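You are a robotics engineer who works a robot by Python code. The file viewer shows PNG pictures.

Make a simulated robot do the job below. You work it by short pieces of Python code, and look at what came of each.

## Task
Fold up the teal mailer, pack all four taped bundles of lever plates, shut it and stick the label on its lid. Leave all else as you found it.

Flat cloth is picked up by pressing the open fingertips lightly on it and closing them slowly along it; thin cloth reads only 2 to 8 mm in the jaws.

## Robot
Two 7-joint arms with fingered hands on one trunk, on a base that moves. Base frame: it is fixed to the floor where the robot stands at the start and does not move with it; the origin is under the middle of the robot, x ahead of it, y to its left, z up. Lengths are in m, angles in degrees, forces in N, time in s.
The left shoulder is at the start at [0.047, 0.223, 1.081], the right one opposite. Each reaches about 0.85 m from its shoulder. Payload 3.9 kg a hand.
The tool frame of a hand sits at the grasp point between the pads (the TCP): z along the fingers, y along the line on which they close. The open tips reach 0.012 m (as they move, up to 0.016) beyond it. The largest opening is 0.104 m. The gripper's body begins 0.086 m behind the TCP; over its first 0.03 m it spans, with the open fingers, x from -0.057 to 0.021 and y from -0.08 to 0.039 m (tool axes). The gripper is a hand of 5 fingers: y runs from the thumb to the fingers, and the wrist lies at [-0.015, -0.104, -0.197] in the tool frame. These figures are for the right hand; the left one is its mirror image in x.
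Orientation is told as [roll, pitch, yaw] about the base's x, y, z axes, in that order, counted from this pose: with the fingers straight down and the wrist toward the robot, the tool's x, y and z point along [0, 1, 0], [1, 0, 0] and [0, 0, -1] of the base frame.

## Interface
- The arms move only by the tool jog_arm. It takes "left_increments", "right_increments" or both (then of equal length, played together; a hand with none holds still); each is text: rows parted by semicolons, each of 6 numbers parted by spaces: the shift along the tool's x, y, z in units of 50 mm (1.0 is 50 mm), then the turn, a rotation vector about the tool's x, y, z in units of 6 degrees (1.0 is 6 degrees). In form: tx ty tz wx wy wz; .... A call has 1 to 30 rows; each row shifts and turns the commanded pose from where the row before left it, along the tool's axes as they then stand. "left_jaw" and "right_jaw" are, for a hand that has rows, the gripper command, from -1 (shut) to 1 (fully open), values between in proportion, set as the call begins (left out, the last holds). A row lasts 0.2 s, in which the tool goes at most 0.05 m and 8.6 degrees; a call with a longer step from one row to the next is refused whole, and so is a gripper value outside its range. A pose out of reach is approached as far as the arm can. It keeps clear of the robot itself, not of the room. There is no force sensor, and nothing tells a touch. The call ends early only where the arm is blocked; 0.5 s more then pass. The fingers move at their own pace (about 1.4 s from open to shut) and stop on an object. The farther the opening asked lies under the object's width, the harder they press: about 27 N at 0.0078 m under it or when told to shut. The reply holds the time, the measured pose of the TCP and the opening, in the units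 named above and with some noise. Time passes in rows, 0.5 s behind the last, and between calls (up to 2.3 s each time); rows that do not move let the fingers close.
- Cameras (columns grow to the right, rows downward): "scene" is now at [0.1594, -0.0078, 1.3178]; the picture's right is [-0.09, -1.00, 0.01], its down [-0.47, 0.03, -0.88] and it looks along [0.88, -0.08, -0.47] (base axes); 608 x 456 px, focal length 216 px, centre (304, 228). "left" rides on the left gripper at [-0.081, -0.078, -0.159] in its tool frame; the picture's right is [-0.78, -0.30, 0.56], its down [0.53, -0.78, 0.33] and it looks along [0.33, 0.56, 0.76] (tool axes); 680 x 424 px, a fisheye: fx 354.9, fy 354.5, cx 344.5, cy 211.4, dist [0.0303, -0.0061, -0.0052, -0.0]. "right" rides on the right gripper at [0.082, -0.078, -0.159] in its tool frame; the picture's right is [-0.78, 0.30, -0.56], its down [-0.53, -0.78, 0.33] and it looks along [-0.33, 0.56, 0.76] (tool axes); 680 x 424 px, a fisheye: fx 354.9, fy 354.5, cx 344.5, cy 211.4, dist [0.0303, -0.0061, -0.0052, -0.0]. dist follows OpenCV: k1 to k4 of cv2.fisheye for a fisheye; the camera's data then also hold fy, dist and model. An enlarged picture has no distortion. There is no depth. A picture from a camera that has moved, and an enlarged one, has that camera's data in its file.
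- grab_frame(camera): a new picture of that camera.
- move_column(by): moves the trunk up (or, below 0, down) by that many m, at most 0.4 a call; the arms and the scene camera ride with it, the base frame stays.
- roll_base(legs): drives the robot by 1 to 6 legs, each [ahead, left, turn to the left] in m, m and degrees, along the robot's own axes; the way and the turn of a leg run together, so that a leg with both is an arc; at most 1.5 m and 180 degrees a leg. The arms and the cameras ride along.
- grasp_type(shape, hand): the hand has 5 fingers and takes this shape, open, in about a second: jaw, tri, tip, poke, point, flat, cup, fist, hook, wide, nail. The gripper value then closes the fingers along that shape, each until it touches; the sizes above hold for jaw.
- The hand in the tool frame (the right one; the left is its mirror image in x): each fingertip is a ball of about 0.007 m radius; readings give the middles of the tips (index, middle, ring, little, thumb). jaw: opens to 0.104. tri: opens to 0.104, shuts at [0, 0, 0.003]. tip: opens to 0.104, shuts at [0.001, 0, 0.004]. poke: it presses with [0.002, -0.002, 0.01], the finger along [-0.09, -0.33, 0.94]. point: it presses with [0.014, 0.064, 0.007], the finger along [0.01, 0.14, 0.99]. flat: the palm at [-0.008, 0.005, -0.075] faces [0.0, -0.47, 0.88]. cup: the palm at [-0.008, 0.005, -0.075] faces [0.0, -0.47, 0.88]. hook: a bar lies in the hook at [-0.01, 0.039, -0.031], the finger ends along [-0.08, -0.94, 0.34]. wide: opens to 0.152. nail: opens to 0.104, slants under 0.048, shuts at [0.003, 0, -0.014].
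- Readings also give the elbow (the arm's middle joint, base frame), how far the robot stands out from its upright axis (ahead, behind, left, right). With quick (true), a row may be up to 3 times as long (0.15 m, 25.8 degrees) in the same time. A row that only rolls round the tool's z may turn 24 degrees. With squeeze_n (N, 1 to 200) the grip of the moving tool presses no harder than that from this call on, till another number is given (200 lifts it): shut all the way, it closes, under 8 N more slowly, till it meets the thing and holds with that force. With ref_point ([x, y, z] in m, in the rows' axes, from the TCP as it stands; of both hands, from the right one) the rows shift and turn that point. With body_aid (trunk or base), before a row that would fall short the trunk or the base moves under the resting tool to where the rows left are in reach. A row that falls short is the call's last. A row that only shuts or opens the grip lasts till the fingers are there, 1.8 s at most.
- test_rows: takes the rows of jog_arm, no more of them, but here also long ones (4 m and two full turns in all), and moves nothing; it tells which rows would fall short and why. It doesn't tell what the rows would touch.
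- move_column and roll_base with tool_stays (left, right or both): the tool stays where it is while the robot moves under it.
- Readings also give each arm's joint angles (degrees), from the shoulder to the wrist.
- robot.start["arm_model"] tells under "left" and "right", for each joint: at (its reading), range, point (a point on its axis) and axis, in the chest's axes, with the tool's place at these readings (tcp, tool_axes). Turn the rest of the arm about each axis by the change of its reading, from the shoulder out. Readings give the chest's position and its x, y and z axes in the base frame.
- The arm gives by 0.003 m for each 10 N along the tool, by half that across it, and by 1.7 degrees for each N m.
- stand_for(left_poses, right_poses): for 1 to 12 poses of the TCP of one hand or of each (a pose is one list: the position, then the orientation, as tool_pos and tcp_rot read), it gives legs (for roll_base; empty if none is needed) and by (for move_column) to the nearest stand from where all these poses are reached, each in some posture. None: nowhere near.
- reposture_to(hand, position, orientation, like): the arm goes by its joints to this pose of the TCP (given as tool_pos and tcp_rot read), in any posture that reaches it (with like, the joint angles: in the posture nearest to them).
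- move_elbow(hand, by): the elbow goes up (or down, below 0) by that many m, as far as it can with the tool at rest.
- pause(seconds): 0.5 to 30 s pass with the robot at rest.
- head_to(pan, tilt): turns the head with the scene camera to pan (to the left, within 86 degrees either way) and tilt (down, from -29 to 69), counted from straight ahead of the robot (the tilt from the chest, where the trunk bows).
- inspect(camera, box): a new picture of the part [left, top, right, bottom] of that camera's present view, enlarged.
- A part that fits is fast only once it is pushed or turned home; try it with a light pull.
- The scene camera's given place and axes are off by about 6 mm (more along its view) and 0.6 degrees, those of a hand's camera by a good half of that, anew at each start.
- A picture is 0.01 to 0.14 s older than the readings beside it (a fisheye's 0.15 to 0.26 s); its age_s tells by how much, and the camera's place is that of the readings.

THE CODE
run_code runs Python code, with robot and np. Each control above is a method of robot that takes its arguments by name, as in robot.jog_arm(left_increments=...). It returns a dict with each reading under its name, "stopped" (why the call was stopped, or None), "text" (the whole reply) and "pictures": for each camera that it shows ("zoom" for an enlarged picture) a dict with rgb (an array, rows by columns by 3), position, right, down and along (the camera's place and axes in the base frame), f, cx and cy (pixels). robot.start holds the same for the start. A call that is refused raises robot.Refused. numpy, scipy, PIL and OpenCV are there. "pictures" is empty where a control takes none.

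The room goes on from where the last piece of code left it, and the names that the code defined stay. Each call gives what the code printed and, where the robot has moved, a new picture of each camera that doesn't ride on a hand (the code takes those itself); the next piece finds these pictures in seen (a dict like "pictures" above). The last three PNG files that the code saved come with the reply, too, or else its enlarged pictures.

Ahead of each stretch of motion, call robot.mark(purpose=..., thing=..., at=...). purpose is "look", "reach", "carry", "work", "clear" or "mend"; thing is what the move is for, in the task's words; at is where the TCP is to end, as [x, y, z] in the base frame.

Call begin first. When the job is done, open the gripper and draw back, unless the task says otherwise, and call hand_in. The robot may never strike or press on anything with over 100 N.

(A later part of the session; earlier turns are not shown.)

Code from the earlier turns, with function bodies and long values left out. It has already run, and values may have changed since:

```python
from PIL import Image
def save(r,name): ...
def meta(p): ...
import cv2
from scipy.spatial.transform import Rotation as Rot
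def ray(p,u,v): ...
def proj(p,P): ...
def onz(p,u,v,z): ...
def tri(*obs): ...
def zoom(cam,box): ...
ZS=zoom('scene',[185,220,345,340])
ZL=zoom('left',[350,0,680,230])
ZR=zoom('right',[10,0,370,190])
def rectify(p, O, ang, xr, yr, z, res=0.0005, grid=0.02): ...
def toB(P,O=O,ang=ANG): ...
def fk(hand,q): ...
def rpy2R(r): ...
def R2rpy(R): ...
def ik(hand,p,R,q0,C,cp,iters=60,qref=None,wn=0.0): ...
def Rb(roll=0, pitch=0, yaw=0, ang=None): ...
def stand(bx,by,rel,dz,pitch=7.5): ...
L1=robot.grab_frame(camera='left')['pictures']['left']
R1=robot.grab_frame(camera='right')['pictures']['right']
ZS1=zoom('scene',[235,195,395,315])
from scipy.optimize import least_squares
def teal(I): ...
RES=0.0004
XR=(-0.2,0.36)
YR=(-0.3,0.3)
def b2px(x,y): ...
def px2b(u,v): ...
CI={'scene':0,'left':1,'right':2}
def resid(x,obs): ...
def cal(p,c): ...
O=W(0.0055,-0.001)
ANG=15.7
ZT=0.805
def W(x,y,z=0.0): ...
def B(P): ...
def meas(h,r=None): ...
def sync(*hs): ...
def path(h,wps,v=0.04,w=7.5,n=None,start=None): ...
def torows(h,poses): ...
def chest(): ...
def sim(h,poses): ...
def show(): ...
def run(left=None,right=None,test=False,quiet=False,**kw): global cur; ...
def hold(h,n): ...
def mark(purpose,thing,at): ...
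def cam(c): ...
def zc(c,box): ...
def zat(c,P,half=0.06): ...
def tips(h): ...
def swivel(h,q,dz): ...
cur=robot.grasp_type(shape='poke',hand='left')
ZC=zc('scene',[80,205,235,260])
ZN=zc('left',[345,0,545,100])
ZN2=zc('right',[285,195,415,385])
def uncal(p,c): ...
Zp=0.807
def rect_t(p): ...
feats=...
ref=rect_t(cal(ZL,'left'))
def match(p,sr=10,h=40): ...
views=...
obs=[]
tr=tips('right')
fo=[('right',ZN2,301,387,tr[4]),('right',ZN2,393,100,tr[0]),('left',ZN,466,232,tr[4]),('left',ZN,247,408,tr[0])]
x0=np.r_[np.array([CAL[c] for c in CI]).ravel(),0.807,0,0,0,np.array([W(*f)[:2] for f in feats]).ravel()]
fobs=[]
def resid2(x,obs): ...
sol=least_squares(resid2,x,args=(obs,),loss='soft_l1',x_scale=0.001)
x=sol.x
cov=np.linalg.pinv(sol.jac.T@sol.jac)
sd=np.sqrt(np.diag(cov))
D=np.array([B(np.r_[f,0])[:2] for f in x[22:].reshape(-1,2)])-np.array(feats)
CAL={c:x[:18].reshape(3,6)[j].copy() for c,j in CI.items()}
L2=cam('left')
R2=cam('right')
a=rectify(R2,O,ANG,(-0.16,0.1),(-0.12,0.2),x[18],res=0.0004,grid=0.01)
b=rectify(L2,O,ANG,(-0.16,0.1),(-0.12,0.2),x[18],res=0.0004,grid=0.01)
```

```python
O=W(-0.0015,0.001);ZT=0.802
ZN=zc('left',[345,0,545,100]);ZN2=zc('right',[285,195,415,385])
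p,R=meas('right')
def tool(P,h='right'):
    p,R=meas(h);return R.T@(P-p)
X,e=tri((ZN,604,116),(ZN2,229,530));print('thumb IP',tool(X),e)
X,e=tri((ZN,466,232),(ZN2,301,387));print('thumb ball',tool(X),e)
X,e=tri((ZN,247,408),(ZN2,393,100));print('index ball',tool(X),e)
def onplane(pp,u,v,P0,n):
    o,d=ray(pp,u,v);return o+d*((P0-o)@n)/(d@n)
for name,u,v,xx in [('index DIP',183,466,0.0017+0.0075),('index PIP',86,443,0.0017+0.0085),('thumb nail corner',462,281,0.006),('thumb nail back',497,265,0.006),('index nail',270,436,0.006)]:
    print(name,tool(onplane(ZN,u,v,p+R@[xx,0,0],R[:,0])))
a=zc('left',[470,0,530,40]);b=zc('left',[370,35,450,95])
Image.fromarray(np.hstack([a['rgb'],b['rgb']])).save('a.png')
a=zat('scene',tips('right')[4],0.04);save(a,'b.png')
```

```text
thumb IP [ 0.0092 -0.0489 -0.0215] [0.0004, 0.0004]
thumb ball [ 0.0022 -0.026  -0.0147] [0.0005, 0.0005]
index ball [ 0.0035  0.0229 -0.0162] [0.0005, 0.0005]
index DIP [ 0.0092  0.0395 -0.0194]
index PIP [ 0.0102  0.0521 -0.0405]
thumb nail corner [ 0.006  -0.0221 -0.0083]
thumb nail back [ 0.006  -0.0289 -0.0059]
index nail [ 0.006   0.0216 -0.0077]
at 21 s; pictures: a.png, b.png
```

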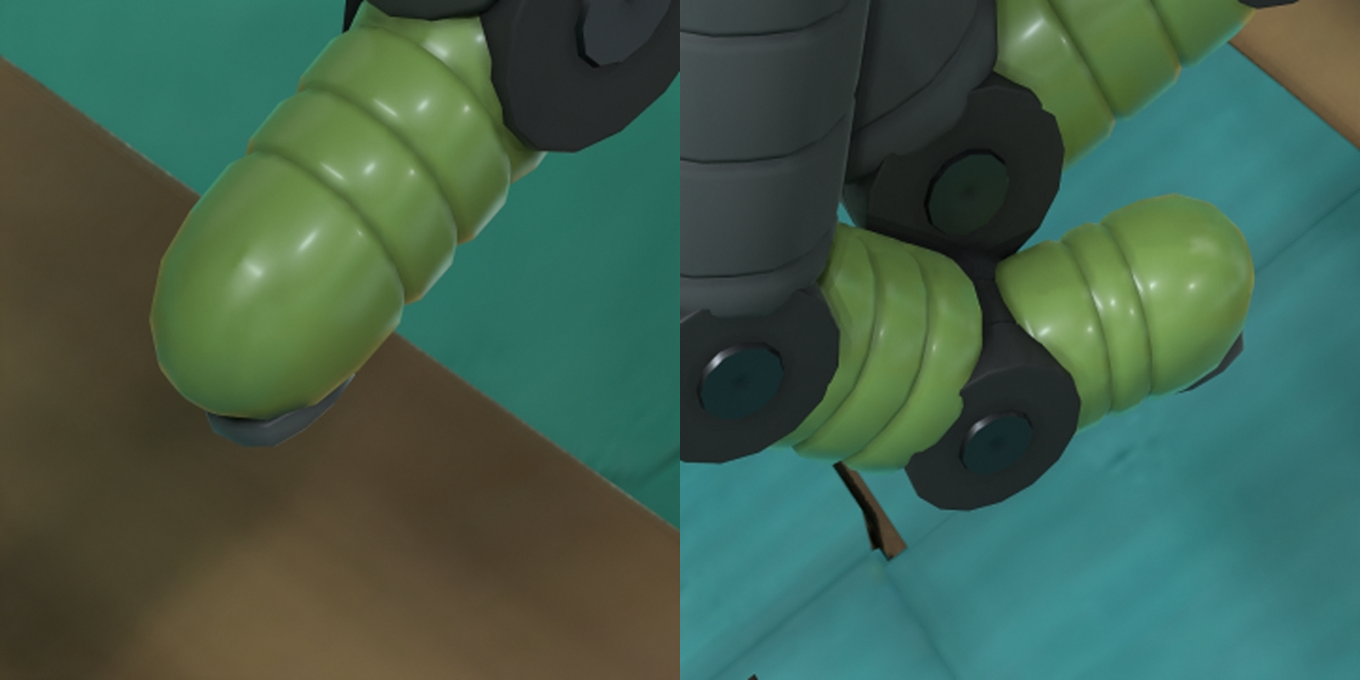

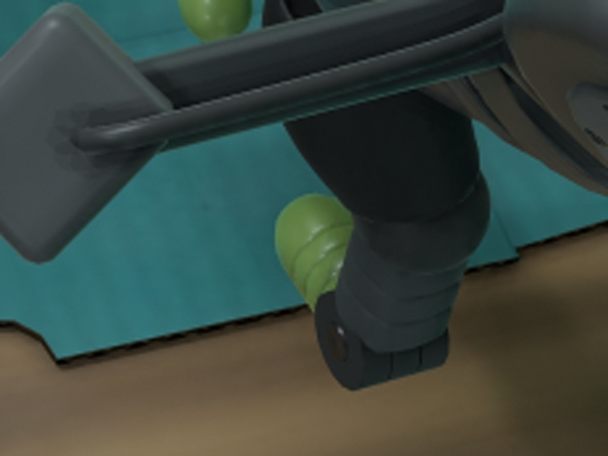

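```python
NT=np.array([0.002,-0.021,-0.005]);PK=np.array([-0.002,0.0,0.003])
def at(pt,xyz,R): return (W(*xyz)-R@np.array(pt),R)
mark('reach','teal mailer front wall',at(NT,(-0.141,-0.05,0),Rb(0,-6,0))[0])
Rl=Rb(0,0,-90);Rr=Rb(0,-6,0)
pl=path('left',[at(PK,(0.0,0.04,0.018),Rl),at(PK,(0.0,0.04,0.007+0.0023-0.003),Rl)],v=[0.015,0.004])
pr=path('right',[at(NT,(-0.141,-0.05,0.01),Rr),at(NT,(-0.141,-0.05,0.0),Rr)],v=[0.015,0.004])
run(pl,pr)
print(cur['right_fingertips'],cur['left_fingertips'])
print(B(tips('left')[0]),B(tips('right')[4]))
def two(P,half=0.03,cs=('left','right'),name='a.png'):
    zs=[zat(c,P,half) for c in cs];H=max(z['rgb'].shape[0] for z in zs)
    Image.fromarray(np.hstack([np.pad(z['rgb'],((0,H-z['rgb'].shape[0]),(0,0),(0,0))) for z in zs])).save(name);return zs
zs=two(W(-0.138,-0.05,0.005))
```

```text
left B [0.0008 0.0387 0.0119] err mm [-1.2 -1.3  2.6] deg 0.4 w 0.0 q [53.5, -1.6, -44.7, 54.8, 61.0, -72.0, -51.1] elb [-0.22  0.34  0.19]
right B [-0.1219 -0.0503 -0.0018] err mm [-2.3  1.7  1. ] deg 0.3 w 0.0366 q [10.0, 34.7, -32.2, 122.4, 8.3, -73.1, 39.7] elb [-0.48 -0.24  0.11]
[[0.0017, 0.0255, -0.014], [-0.0091, -0.004, -0.0469], [-0.0254, -0.0066, -0.0554], [-0.0362, -0.008, -0.0626], [0.0018, -0.0259, -0.0143]] [[-0.0031, -0.0003, 0.0036], [0.0083, -0.0045, -0.0465], [0.0244, -0.0068, -0.0546], [0.0379, -0.0078, -0.0608], [-0.0063, -0.0023, -0.0408]]
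[-0.0023  0.039   0.0083] [-0.1491 -0.0485  0.0099]
at 22 s; pictures: scene, a.png
```

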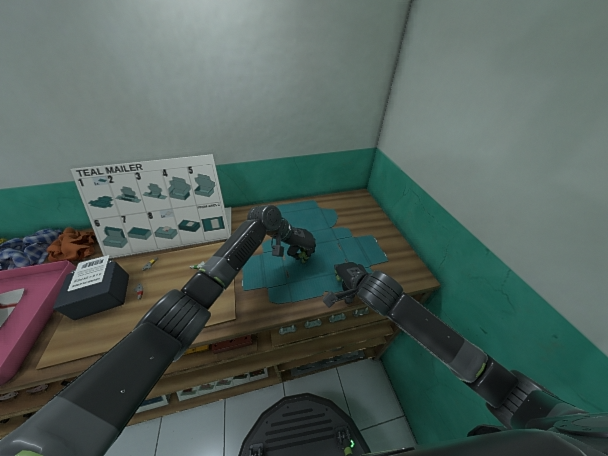

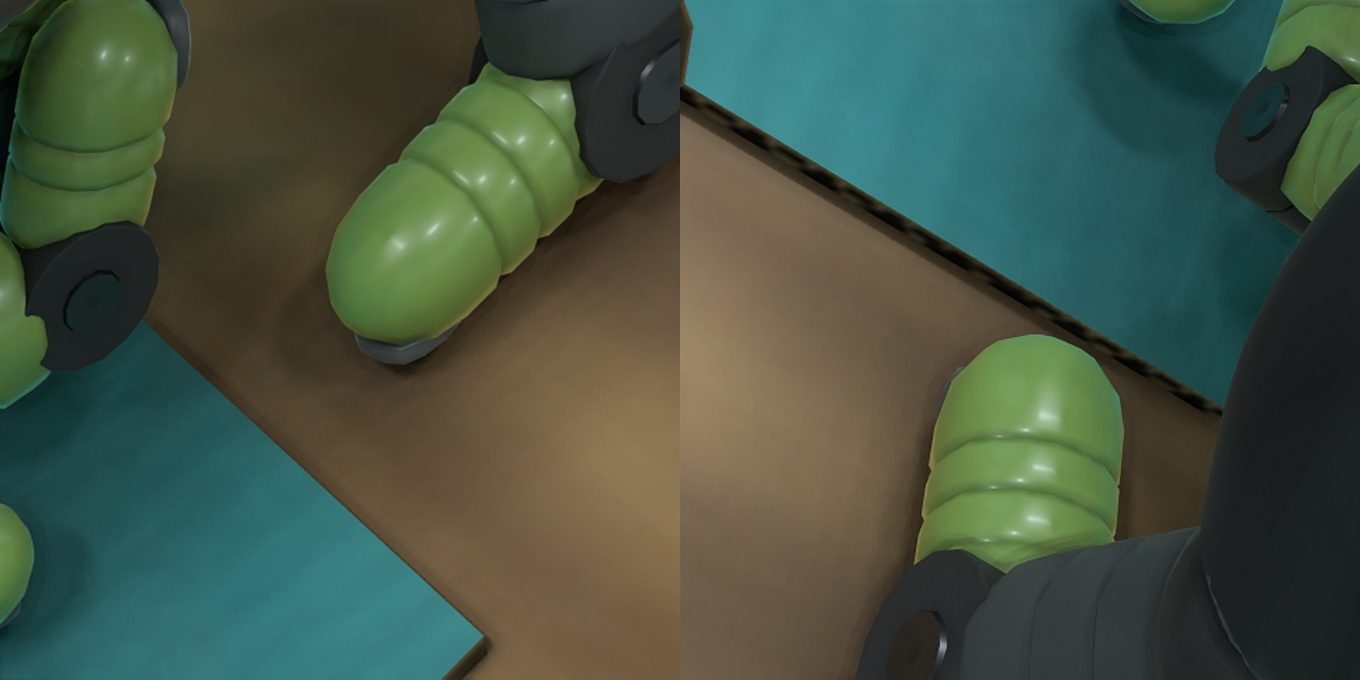

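```python
r=robot.grab_frame(camera='right');print(r.keys())
def fresh():
    global cur
    r=robot.grab_frame(camera='right')
    if 'right_tool_pos' in r: cur=r
fresh();show();print(cur['right_fingertips'],cur['left_fingertips'])
print(B(tips('left')[0]),B(tips('right')[4]))
```

```text
dict_keys(['stopped', 'text', 'taken', 'pictures'])
left B [0.0008 0.0387 0.0119] err mm [-1.2 -1.3  2.6] deg 0.4 w 0.0 q [53.5, -1.6, -44.7, 54.8, 61.0, -72.0, -51.1] elb [-0.22  0.34  0.19]
right B [-0.1219 -0.0503 -0.0018] err mm [-2.3  1.7  1. ] deg 0.3 w 0.0366 q [10.0, 34.7, -32.2, 122.4, 8.3, -73.1, 39.7] elb [-0.48 -0.24  0.11]
[[0.0017, 0.0255, -0.014], [-0.0091, -0.004, -0.0469], [-0.0254, -0.0066, -0.0554], [-0.0362, -0.008, -0.0626], [0.0018, -0.0259, -0.0143]] [[-0.0031, -0.0003, 0.0036], [0.0083, -0.0045, -0.0465], [0.0244, -0.0068, -0.0546], [0.0379, -0.0078, -0.0608], [-0.0063, -0.0023, -0.0408]]
[-0.0023  0.039   0.0083] [-0.1491 -0.0485  0.0099]
at 22 s; pictures: none, as the robot has not moved
```

```python
mark('work','teal mailer front wall',at(NT,(-0.11,-0.05,0.04),Rr)[0])
pr=[at(NT,(x_,-0.05,-0.0012),Rr) for x_ in(-0.139,-0.135,-0.131,-0.128,-0.1265)]
pl=[at(PK,(0.0,0.04,0.0048),Rl)]
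run(pl,pr)
print(cur['right_fingertips'][4],cur['left_fingertips'][0])
print(B(tips('left')[0]),B(tips('right')[4]))
zs=two(W(-0.132,-0.05,0.005))
```

```text
left B [0.0019 0.0389 0.0129] err mm [-0.1 -1.1  5.1] deg 0.3 w 0.0 q [53.4, -1.4, -44.6, 55.0, 61.1, -72.0, -51.2] elb [-0.22  0.34  0.19]
right B [-0.107  -0.0518 -0.0018] err mm [-1.9  0.2  2.2] deg 0.3 w 0.0366 q [12.2, 33.6, -32.3, 119.6, 9.2, -72.7, 38.7] elb [-0.47 -0.24  0.11]
[0.0018, -0.0259, -0.0143] [-0.0016, 0.0005, 0.0029]
[0.0003 0.0384 0.01  ] [-0.1342 -0.05    0.0099]
at 24 s; pictures: scene, a.png
```

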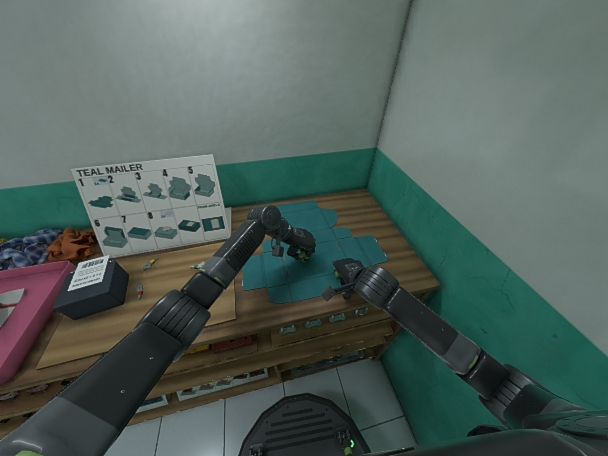

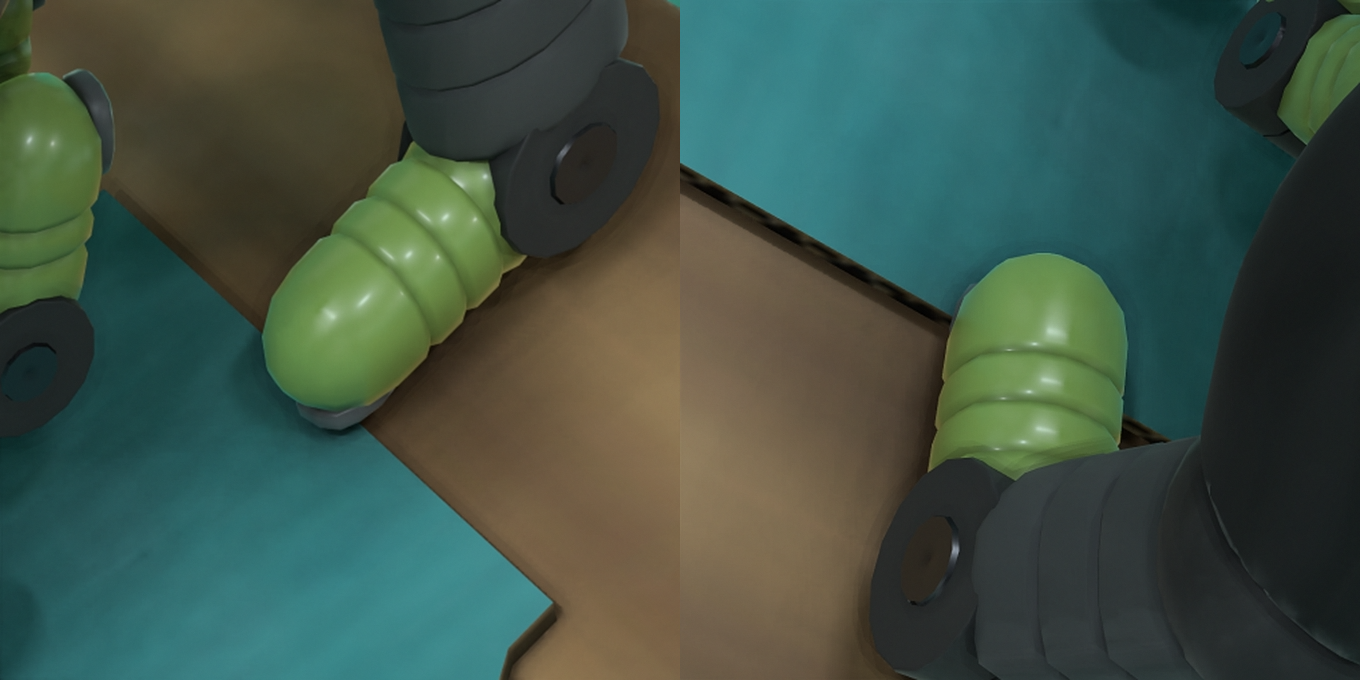

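```python
mark('mend','teal mailer front wall',at(NT,(-0.138,-0.05,0),Rr)[0])
Rr=Rb(0,-4,0)
pr=[at(NT,p_,Rr) for p_ in[(-0.132,-0.05,0.0),(-0.139,-0.05,-0.001),(-0.14,-0.05,-0.0035),(-0.139,-0.05,-0.0045)]]
run(None,pr)
print(cur['right_fingertips'],cur['left_fingertips'][0])
print(B(tips('left')[0]),B(tips('right')[4]),B(tips('right')[0]))
zs=two(W(-0.135,-0.05,0.005))
```

```text
left B [0.002  0.0389 0.0128] err mm [ 0.  -1.1  5. ] deg 0.3 w 0.0 q [53.4, -1.4, -44.6, 55.0, 61.1, -72.0, -51.2] elb [-0.22  0.34  0.19]
right B [-0.1191 -0.0523 -0.0054] err mm [-1.4 -0.3  2.6] deg 0.4 w 0.0366 q [11.5, 34.1, -32.2, 120.7, 10.5, -74.4, 38.6] elb [-0.47 -0.24  0.11]
[[0.0017, 0.0255, -0.014], [-0.0091, -0.004, -0.0469], [-0.0254, -0.0066, -0.0554], [-0.0362, -0.008, -0.0626], [0.0018, -0.0259, -0.0143]] [-0.0016, 0.0005, 0.0029]
[0.0004 0.0384 0.0099] [-0.1458 -0.0505  0.0072] [-0.0945 -0.0506  0.0102]
at 25 s; pictures: scene, a.png
```

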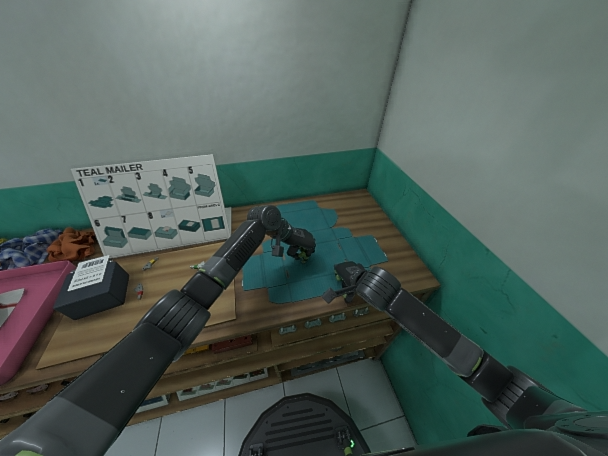

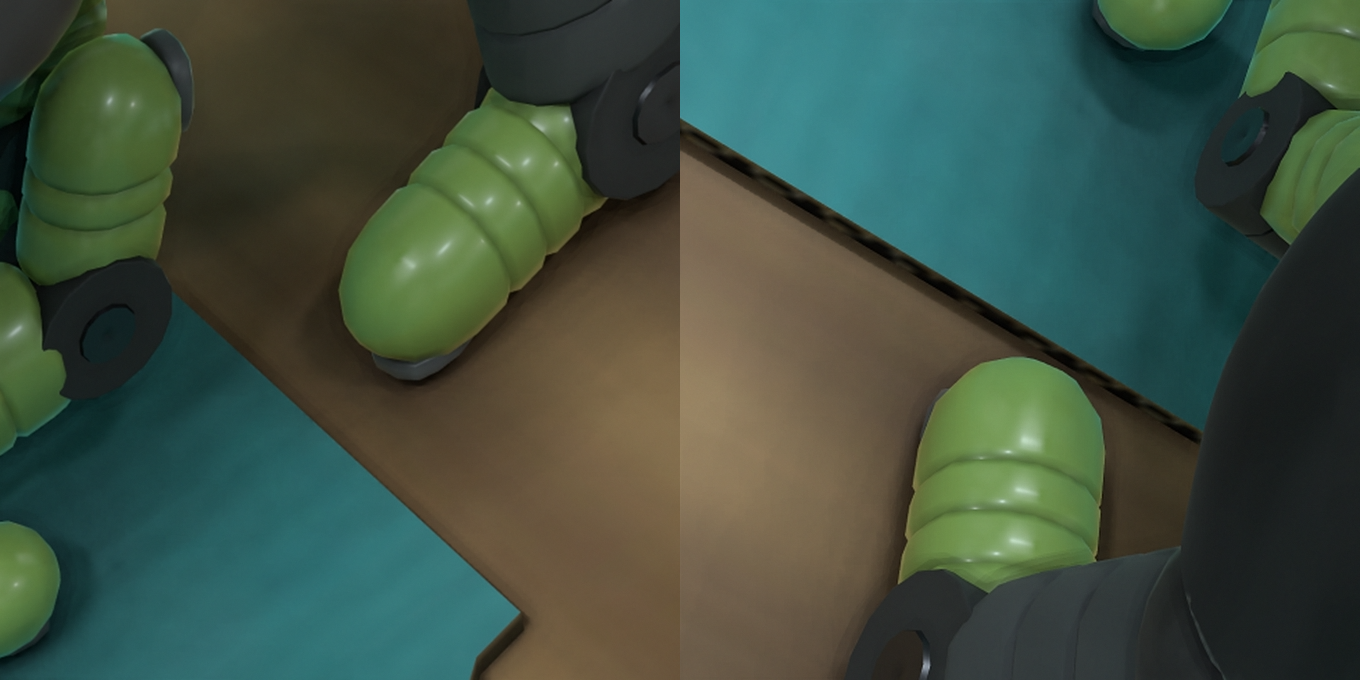

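```python
Ffit=x[22:].reshape(-1,2).copy()
L3=cam('left');R3=cam('right')
a=rectify(R3,O,ANG,(-0.16,0.1),(-0.12,0.2),0.8043,res=0.0004,grid=0.01);b=rectify(L3,O,ANG,(-0.16,0.1),(-0.12,0.2),0.8043,res=0.0004,grid=0.01)
Image.fromarray(np.vstack([np.asarray(a),np.asarray(b)])).save('b.png')
X,e=tri((zs[0],413,285),(zs[1],1012-680,449));print('ball',B(X),e)
# edge line of the blank seen in both: planes through each camera
def plane(p,a,b):
    o,d1=ray(p,*a);_,d2=ray(p,*b);n=np.cross(d1,d2);return o,n/np.linalg.norm(n)
o1,n1=plane(zs[0],(176,296),(521,612));o2,n2=plane(zs[1],(0,120),(520,430))
P0=W(-0.13,-0.05,0);ey=W(0,1)-W(0,0)
X=np.linalg.solve(np.array([n1,n2,ey]),[n1@o1,n2@o2,ey@P0]);print('top edge',B(X))
o3,n3=plane(zs[1],(0,133),(520,443));print('bottom',B(np.linalg.solve(np.array([W(1,0)-W(0,0),n3,ey]),[(W(1,0)-W(0,0))@X,n3@o3,ey@P0])))
```

```text
ball [-0.1472 -0.0505  0.0069] [0.0007, 0.0007]
top edge [-0.1333 -0.05    0.0022]
bottom [-0.1333 -0.05   -0.    ]
at 25 s; pictures: b.png
```

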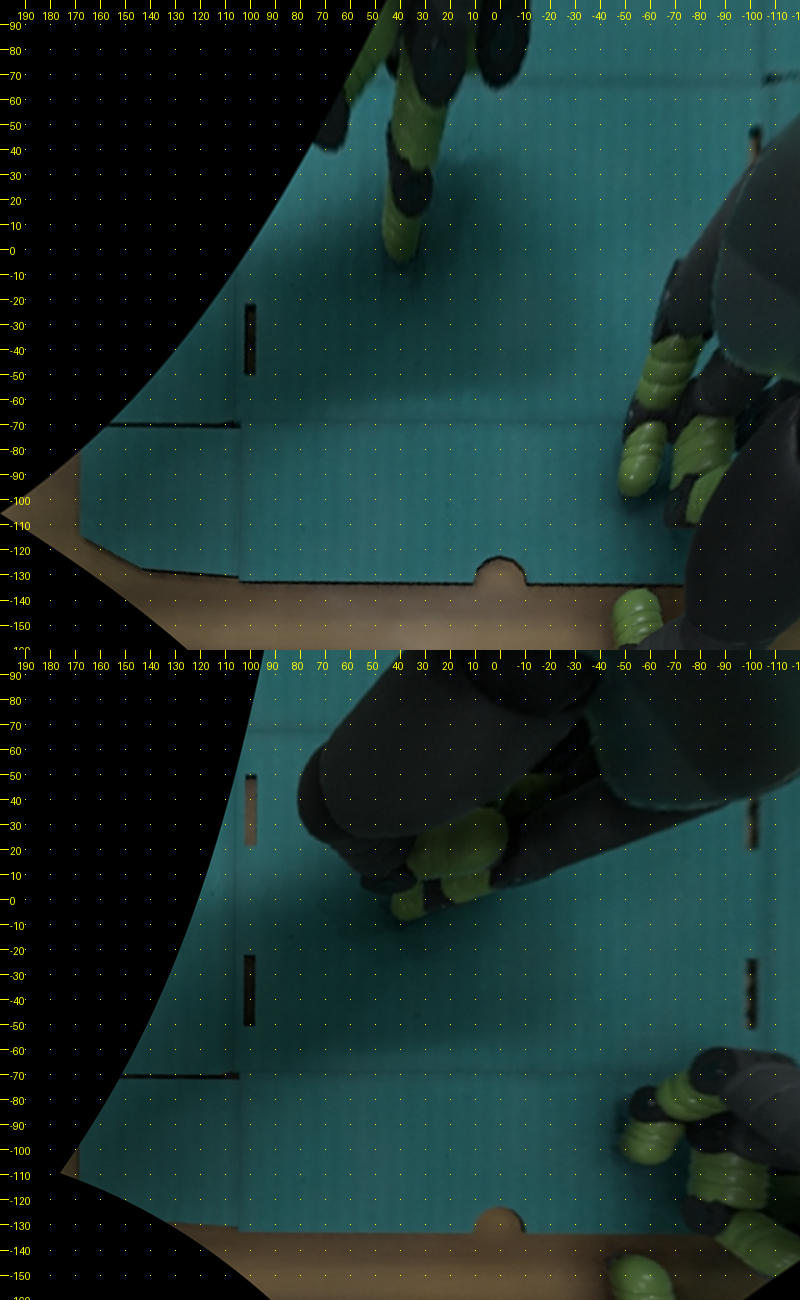

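```python
mark('work','teal mailer front wall',at(NT,(-0.11,-0.05,0.04),Rr)[0])
pr=[at(NT,(x_,-0.05,-0.0052),Rr) for x_ in(-0.137,-0.134,-0.131,-0.129,-0.1275)]
run(None,pr)
print(cur['right_fingertips'],cur['left_fingertips'][0])
print(B(tips('left')[0]),B(tips('right')[4]),B(tips('right')[0]))
zs=two(W(-0.132,-0.05,0.005))
```

```text
left B [0.0025 0.0391 0.0128] err mm [ 0.5 -0.9  5. ] deg 0.3 w 0.0 q [53.4, -1.4, -44.6, 55.0, 61.0, -71.9, -51.3] elb [-0.22  0.34  0.19]
right B [-0.1086 -0.0521 -0.0068] err mm [-2.4 -0.1  1.9] deg 0.3 w 0.0365 q [12.9, 33.3, -32.3, 118.7, 11.0, -74.0, 37.9] elb [-0.46 -0.24  0.11]
[[0.0017, 0.0255, -0.014], [-0.0091, -0.004, -0.0469], [-0.0254, -0.0066, -0.0554], [-0.0362, -0.008, -0.0626], [0.0023, -0.027, -0.0145]] [-0.0016, 0.0005, 0.0029]
[0.0009 0.0386 0.0099] [-0.1365 -0.0498  0.0059] [-0.0841 -0.0503  0.0088]
at 27 s; pictures: scene, a.png
```

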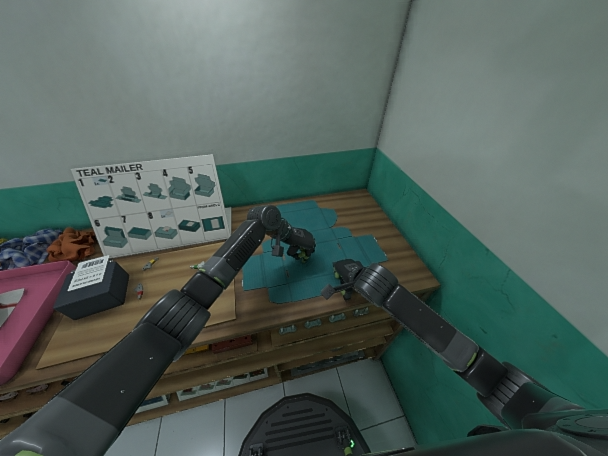

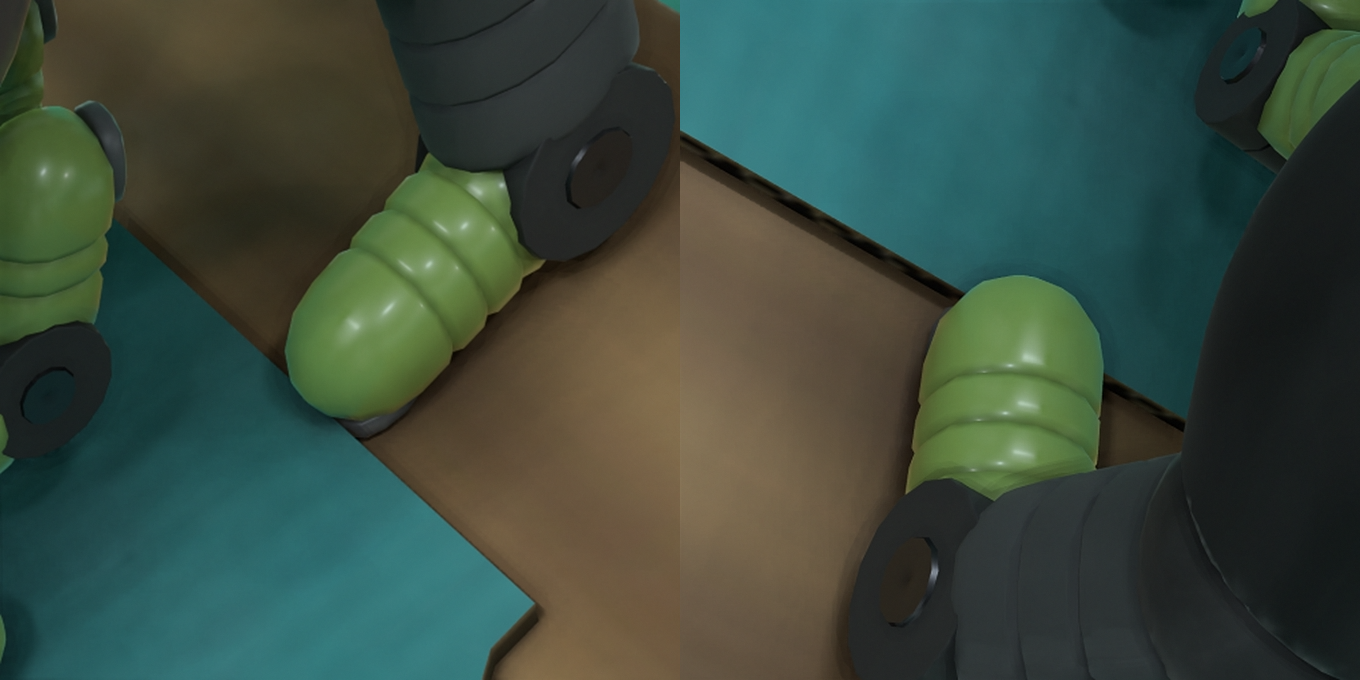

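```python
def arcF(th,dr=0): 
    t=np.radians(th);return (-0.1275+0.0645-(0.0645-dr)*np.cos(t),-0.05,-0.0052+(0.0645-dr)*np.sin(t))
pr=[at(NT,arcF(t,0.0005),Rr) for t in(2,5,9,14,19,22)]
run(None,pr)
print(cur['right_fingertips'][4])
zs=two(W(-0.125,-0.05,0.02),0.05)
```

```text
left B [0.0019 0.0385 0.0117] err mm [-0.1 -1.5  3.9] deg 0.3 w 0.0 q [53.4, -1.4, -44.6, 55.0, 61.1, -71.9, -51.2] elb [-0.22  0.34  0.19]
right B [-0.1024 -0.0516  0.0167] err mm [-1.3  0.4  1.4] deg 0.4 w 0.0367 q [15.7, 33.1, -31.4, 120.4, 13.3, -78.0, 37.2] elb [-0.45 -0.24  0.12]
[0.0009, -0.0261, -0.0148]
at 28 s; pictures: scene, a.png
```

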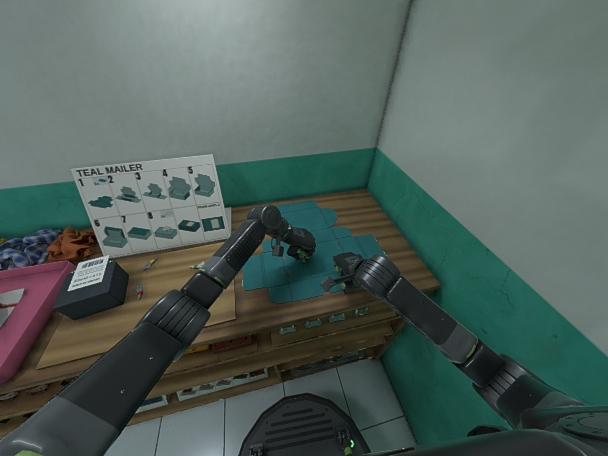

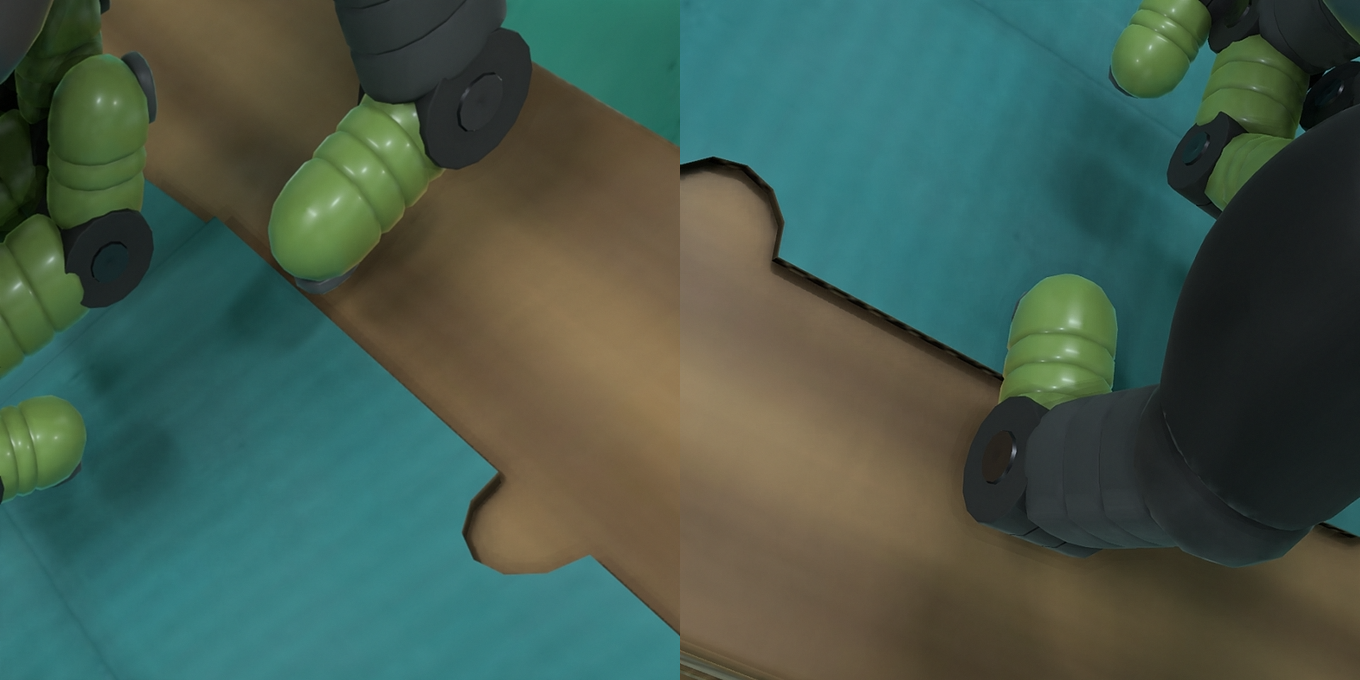

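```python
ZS3=zc('scene',[235,225,395,345]);R3=cam('right');L3=cam('left')
a=rectify(R3,O,ANG,(-0.22,-0.05),(-0.15,0.25),ZT,res=0.0004,grid=0.01);b=rectify(ZS3,O,ANG,(-0.22,-0.05),(-0.15,0.25),ZT,res=0.0004,grid=0.01);c=rectify(L3,O,ANG,(-0.22,-0.05),(-0.15,0.25),ZT,res=0.0004,grid=0.01)
Image.fromarray(np.vstack([np.asarray(a),np.asarray(b),np.asarray(c)])).save('a.png')
TB=np.array([0.0018,-0.026,-0.0145])
Rp=Rb(0,-30,0)
pl=path('left',[at(PK,(-0.08,0.04,0.0055),Rl)],v=0.01)
pr=path('right',[at(TB,(-0.235,-0.05,0.02),Rp)],n=len(pl))
run(pl,pr,test=True)
```

```text
left n 10 end q [ 43.   5. -48.  78.  56. -75. -38.] maxerr 0.0002 q6min -75.0 elbow Y min 0.337 z min 0.149
right n 10 end q [-25.  37. -25. 136. -34. -45.  58.] maxerr 0.0000 q6min -76.0 elbow Y min -0.256 z min 0.115
every row is in reach
left fingertips at the last pose, as now bent (base frame): [[0.663, 0.065, 0.809], [0.672, 0.073, 0.859], [0.687, 0.081, 0.867], [0.698, 0.085, 0.873], [0.658, 0.068, 0.853]]
right fingertips at the last pose, as now bent (base frame): [[0.58, -0.049, 0.849], [0.543, -0.071, 0.863], [0.541, -0.088, 0.868], [0.54, -0.1, 0.874], [0.537, -0.062, 0.824]]
at 28 s; pictures: scene, a.png
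```

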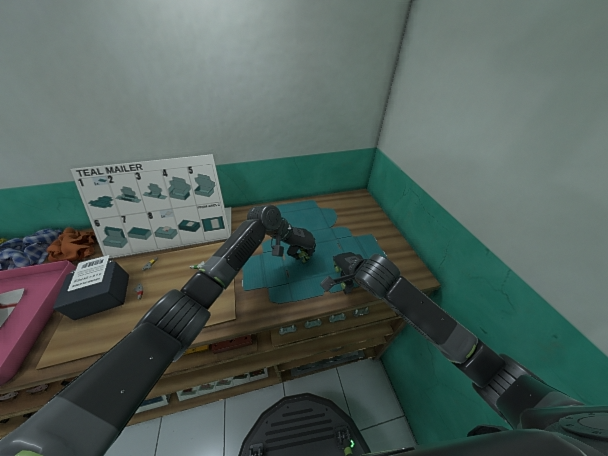

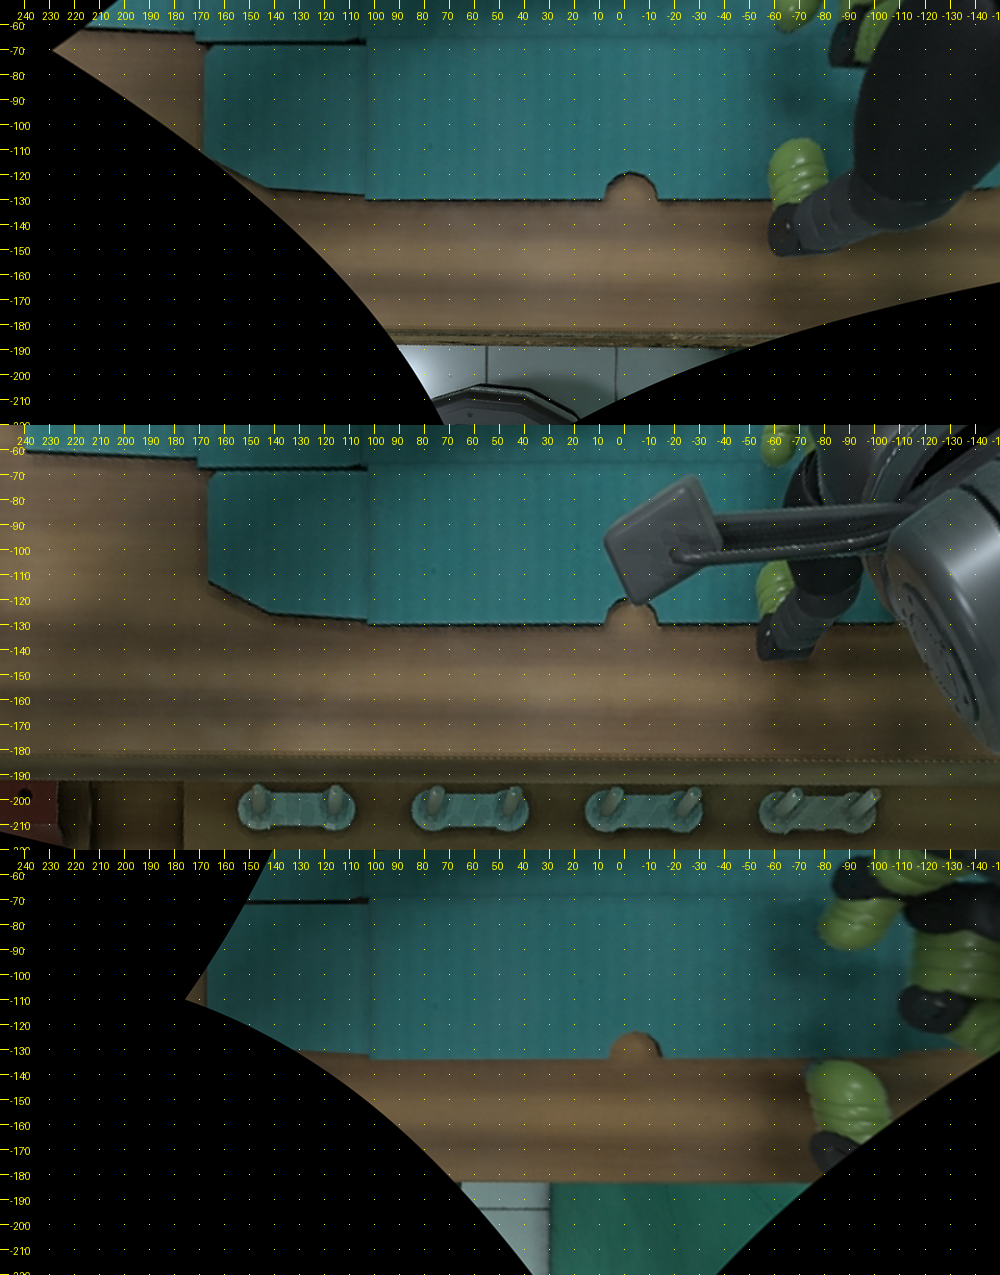

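```python
mark('work','teal mailer',at(PK,(-0.08,0.04,0.0055),Rl)[0])
run(pl,pr)
print(cur['left_fingertips'][0],B(tips('right')[4]))
def top(z=0.0023,xr=(-0.32,0.3),yr=(-0.3,0.3),name='a.png',box=[225,190,405,325],res=0.0007):
    zz=zc('scene',box);rectify(zz,O,ANG,xr,yr,ZT+z,res=res).save(name);return zz
zz=top()
```

```text
left B [-0.0799  0.0386  0.0128] err mm [-1.9 -1.4  4.3] deg 0.3 w 0.0 q [43.2, 4.4, -47.9, 79.5, 55.2, -75.0, -37.0] elb [-0.25  0.38  0.15]
right B [-0.2057 -0.0508  0.0229] err mm [-0.5  1.   2.5] deg 0.5 w 0.0367 q [-24.8, 37.3, -24.9, 136.1, -33.1, -45.3, 57.5] elb [-0.64 -0.24  0.14]
[-0.0023, 0.0005, 0.0033] [-0.2357 -0.0499  0.0229]
at 32 s; pictures: scene, a.png
```

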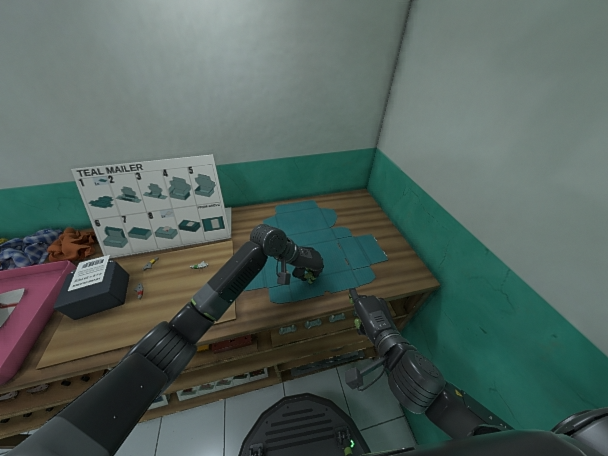

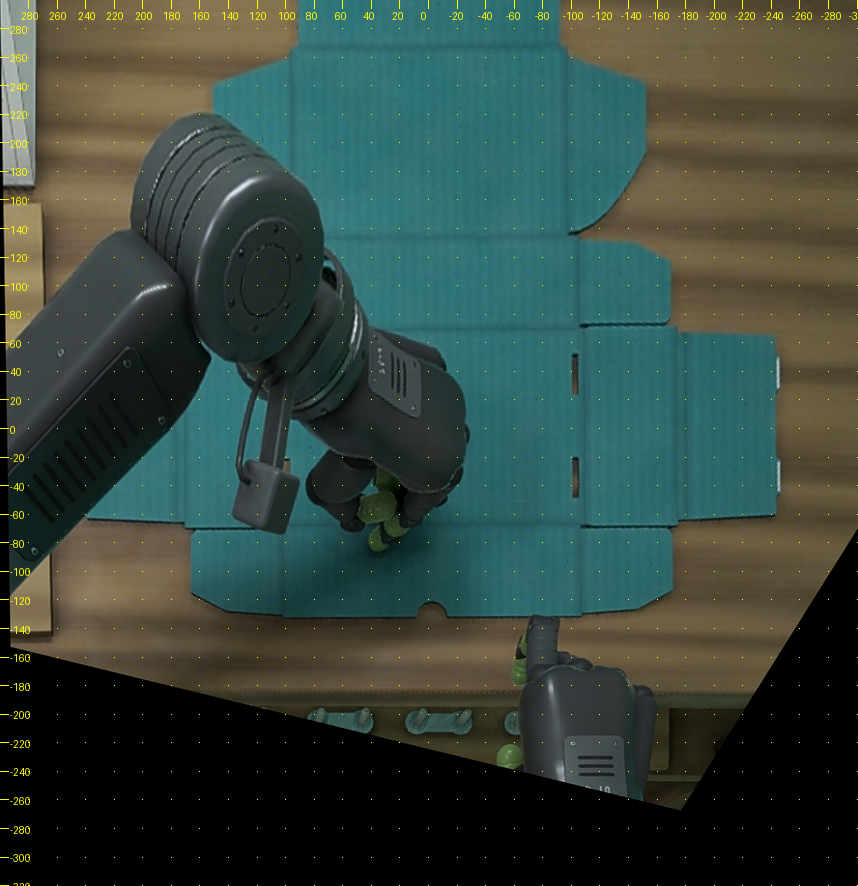

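```python
zs=two(tips('left')[0],0.025)
zz=zat('scene',tips('left')[0],0.03);save(zz,'b.png')
print(B(tips('left')[0]))
R4=cam('right');save(R4,'c.png')
```

```text
[-0.0822  0.0381  0.0095]
at 32 s; pictures: a.png, b.png, c.png
```

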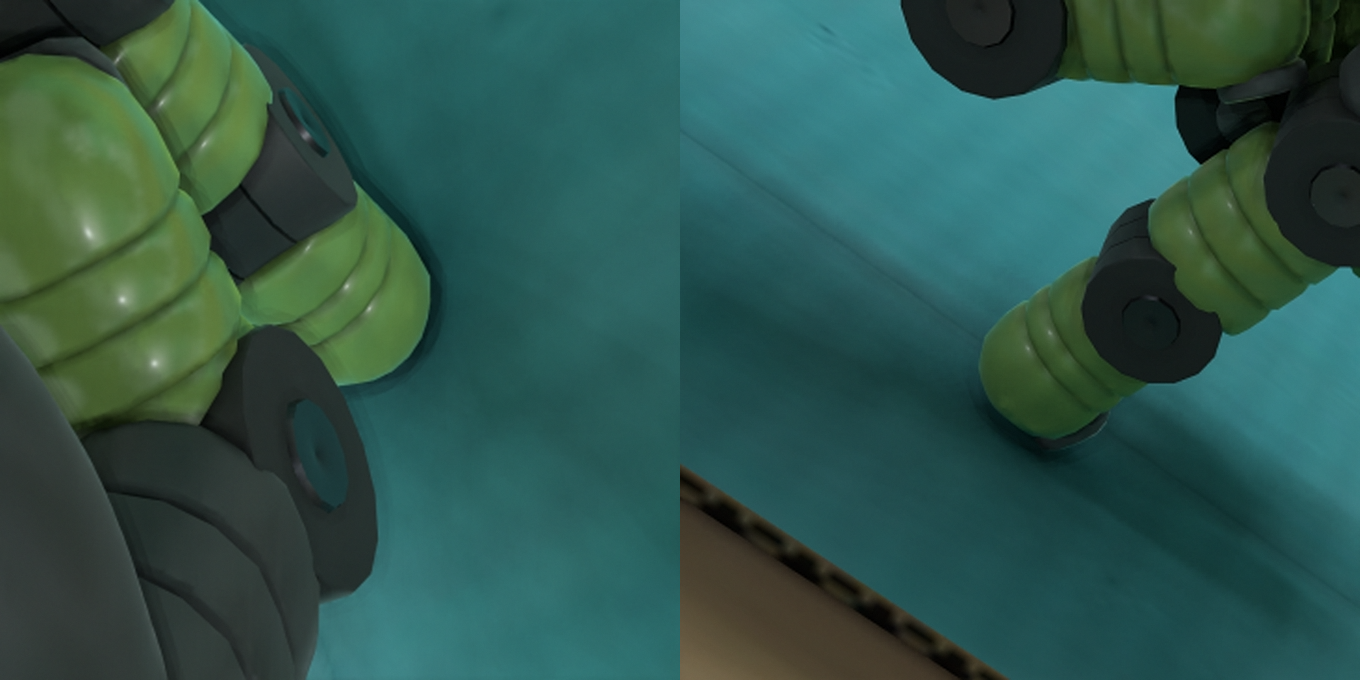

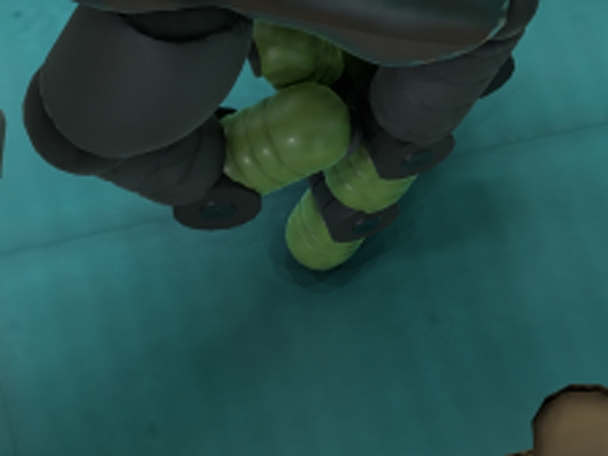

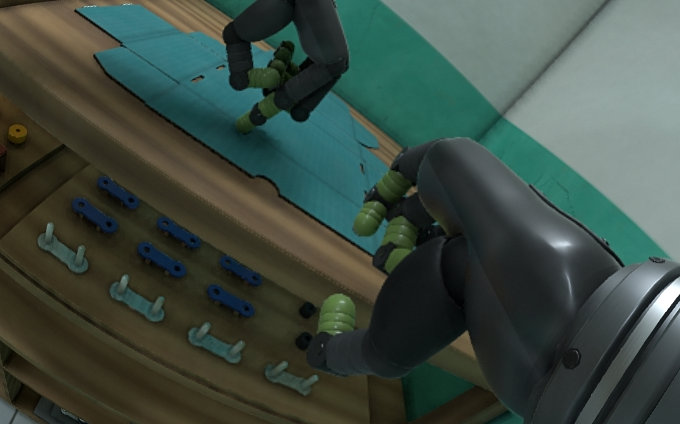

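```python
mark('mend','teal mailer',W(-0.085,0.015,0.01))
Rl=Rb(-27,0,-90)
pl=path('left',[at(PK,(-0.06,0.033,0.018),Rb(-10,0,-90)),at(PK,(-0.01,0.015,0.016),Rl),at(PK,(-0.005,0.015,0.0045),Rl)],v=[0.015,0.02,0.005])
pl+=path('left',[at(PK,(-0.085,0.015,0.0045),Rl)],v=0.01,start=pl[-1])
run(pl,None,test=True)
run(pl,None)
print(cur['left_fingertips'][0],B(tips('left')[0]))
zz=top()
```

```text
left n 17 end q [ 31.   5. -36.  77.  75. -60. -62.] maxerr 0.0001 q6min -73.0 elbow Y min 0.346 z min 0.108
every row is in reach
left fingertips at the last pose, as now bent (base frame): [[0.665, 0.04, 0.808], [0.668, 0.069, 0.85], [0.682, 0.08, 0.856], [0.692, 0.086, 0.861], [0.655, 0.062, 0.845]]
left B [-0.0846  0.0137  0.0101] err mm [-1.6 -2.7  2.9] deg 0.1 w 0.0 q [31.6, 6.3, -38.2, 78.4, 75.1, -59.0, -60.4] elb [-0.3   0.39  0.11]
right B [-0.2059 -0.0507  0.0229] err mm [-0.6  1.1  2.5] deg 0.4 w 0.0367 q [-24.9, 37.3, -24.9, 136.0, -33.2, -45.2, 57.6] elb [-0.64 -0.24  0.14]
[-0.0035, -0.0021, 0.0019] [-0.0881  0.0147  0.0075]
at 35 s; pictures: scene, a.png
```

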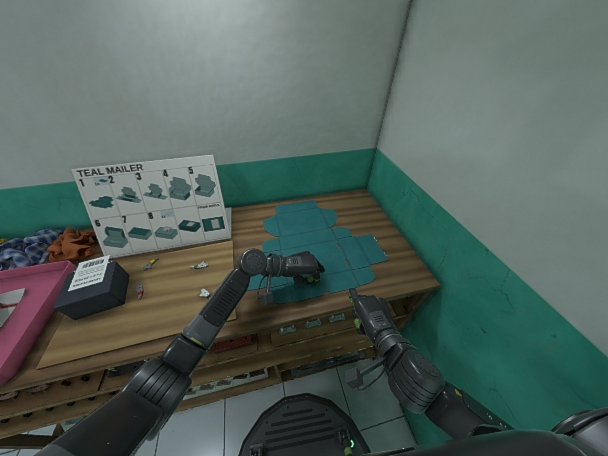

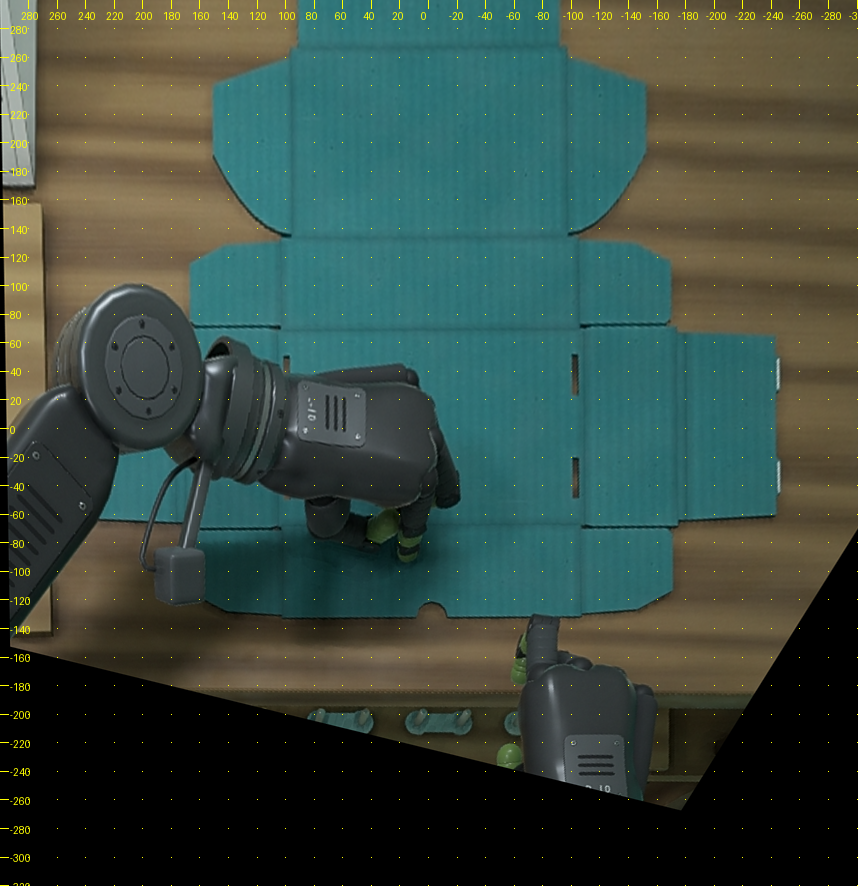

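```python
IB=np.array([0.0017,0.0255,-0.014])
Rl=Rb(-20,-10,-60);Rr=Rb(0,5,0)
mark('reach','teal mailer',at(IB,(0.145,-0.137,0.0045),Rr)[0])
pl=path('left',[at(PK,(-0.07,0.025,0.03),Rb(-26,-1,-86)),at(PK,(0.135,0.133,0.035),Rl),at(PK,(0.146,0.137,0.016),Rl),at(PK,(0.146,0.137,0.0045),Rl)],v=[0.02,0.035,0.012,0.006])
pr=path('right',[at(IB,(-0.05,-0.09,0.06),Rb(0,-15,0)),at(IB,(0.135,-0.135,0.035),Rr),at(IB,(0.146,-0.137,0.016),Rr),at(IB,(0.146,-0.137,0.0045),Rr)],v=[0.04,0.04,0.012,0.006])
n=max(len(pl),len(pr));print(len(pl),len(pr))
pl=path('left',[at(PK,(-0.07,0.025,0.03),Rb(-26,-1,-86)),at(PK,(0.135,0.133,0.035),Rl),at(PK,(0.146,0.137,0.016),Rl),at(PK,(0.146,0.137,0.0045),Rl)],v=[0.02,0.035,0.012,0.006],n=n)
run(pl,pr,test=True)
```

```text
13 13
left n 13 end q [ 54.   4. -25.  36.  75. -48. -65.] maxerr 0.0002 q6min -59.0 elbow Y min 0.371 z min 0.113
right n 13 end q [ 56.  19. -39.  47.  36. -58.   9.] maxerr 0.0001 q6min -65.0 elbow Y min -0.276 z min 0.131
every row is in reach
left fingertips at the last pose, as now bent (base frame): [[0.851, 0.222, 0.808], [0.846, 0.246, 0.852], [0.852, 0.262, 0.858], [0.858, 0.273, 0.863], [0.837, 0.233, 0.847]]
right fingertips at the last pose, as now bent (base frame): [[0.927, -0.042, 0.807], [0.905, -0.059, 0.843], [0.907, -0.075, 0.851], [0.91, -0.086, 0.858], [0.878, -0.056, 0.813]]
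at 35 s; pictures: scene
```

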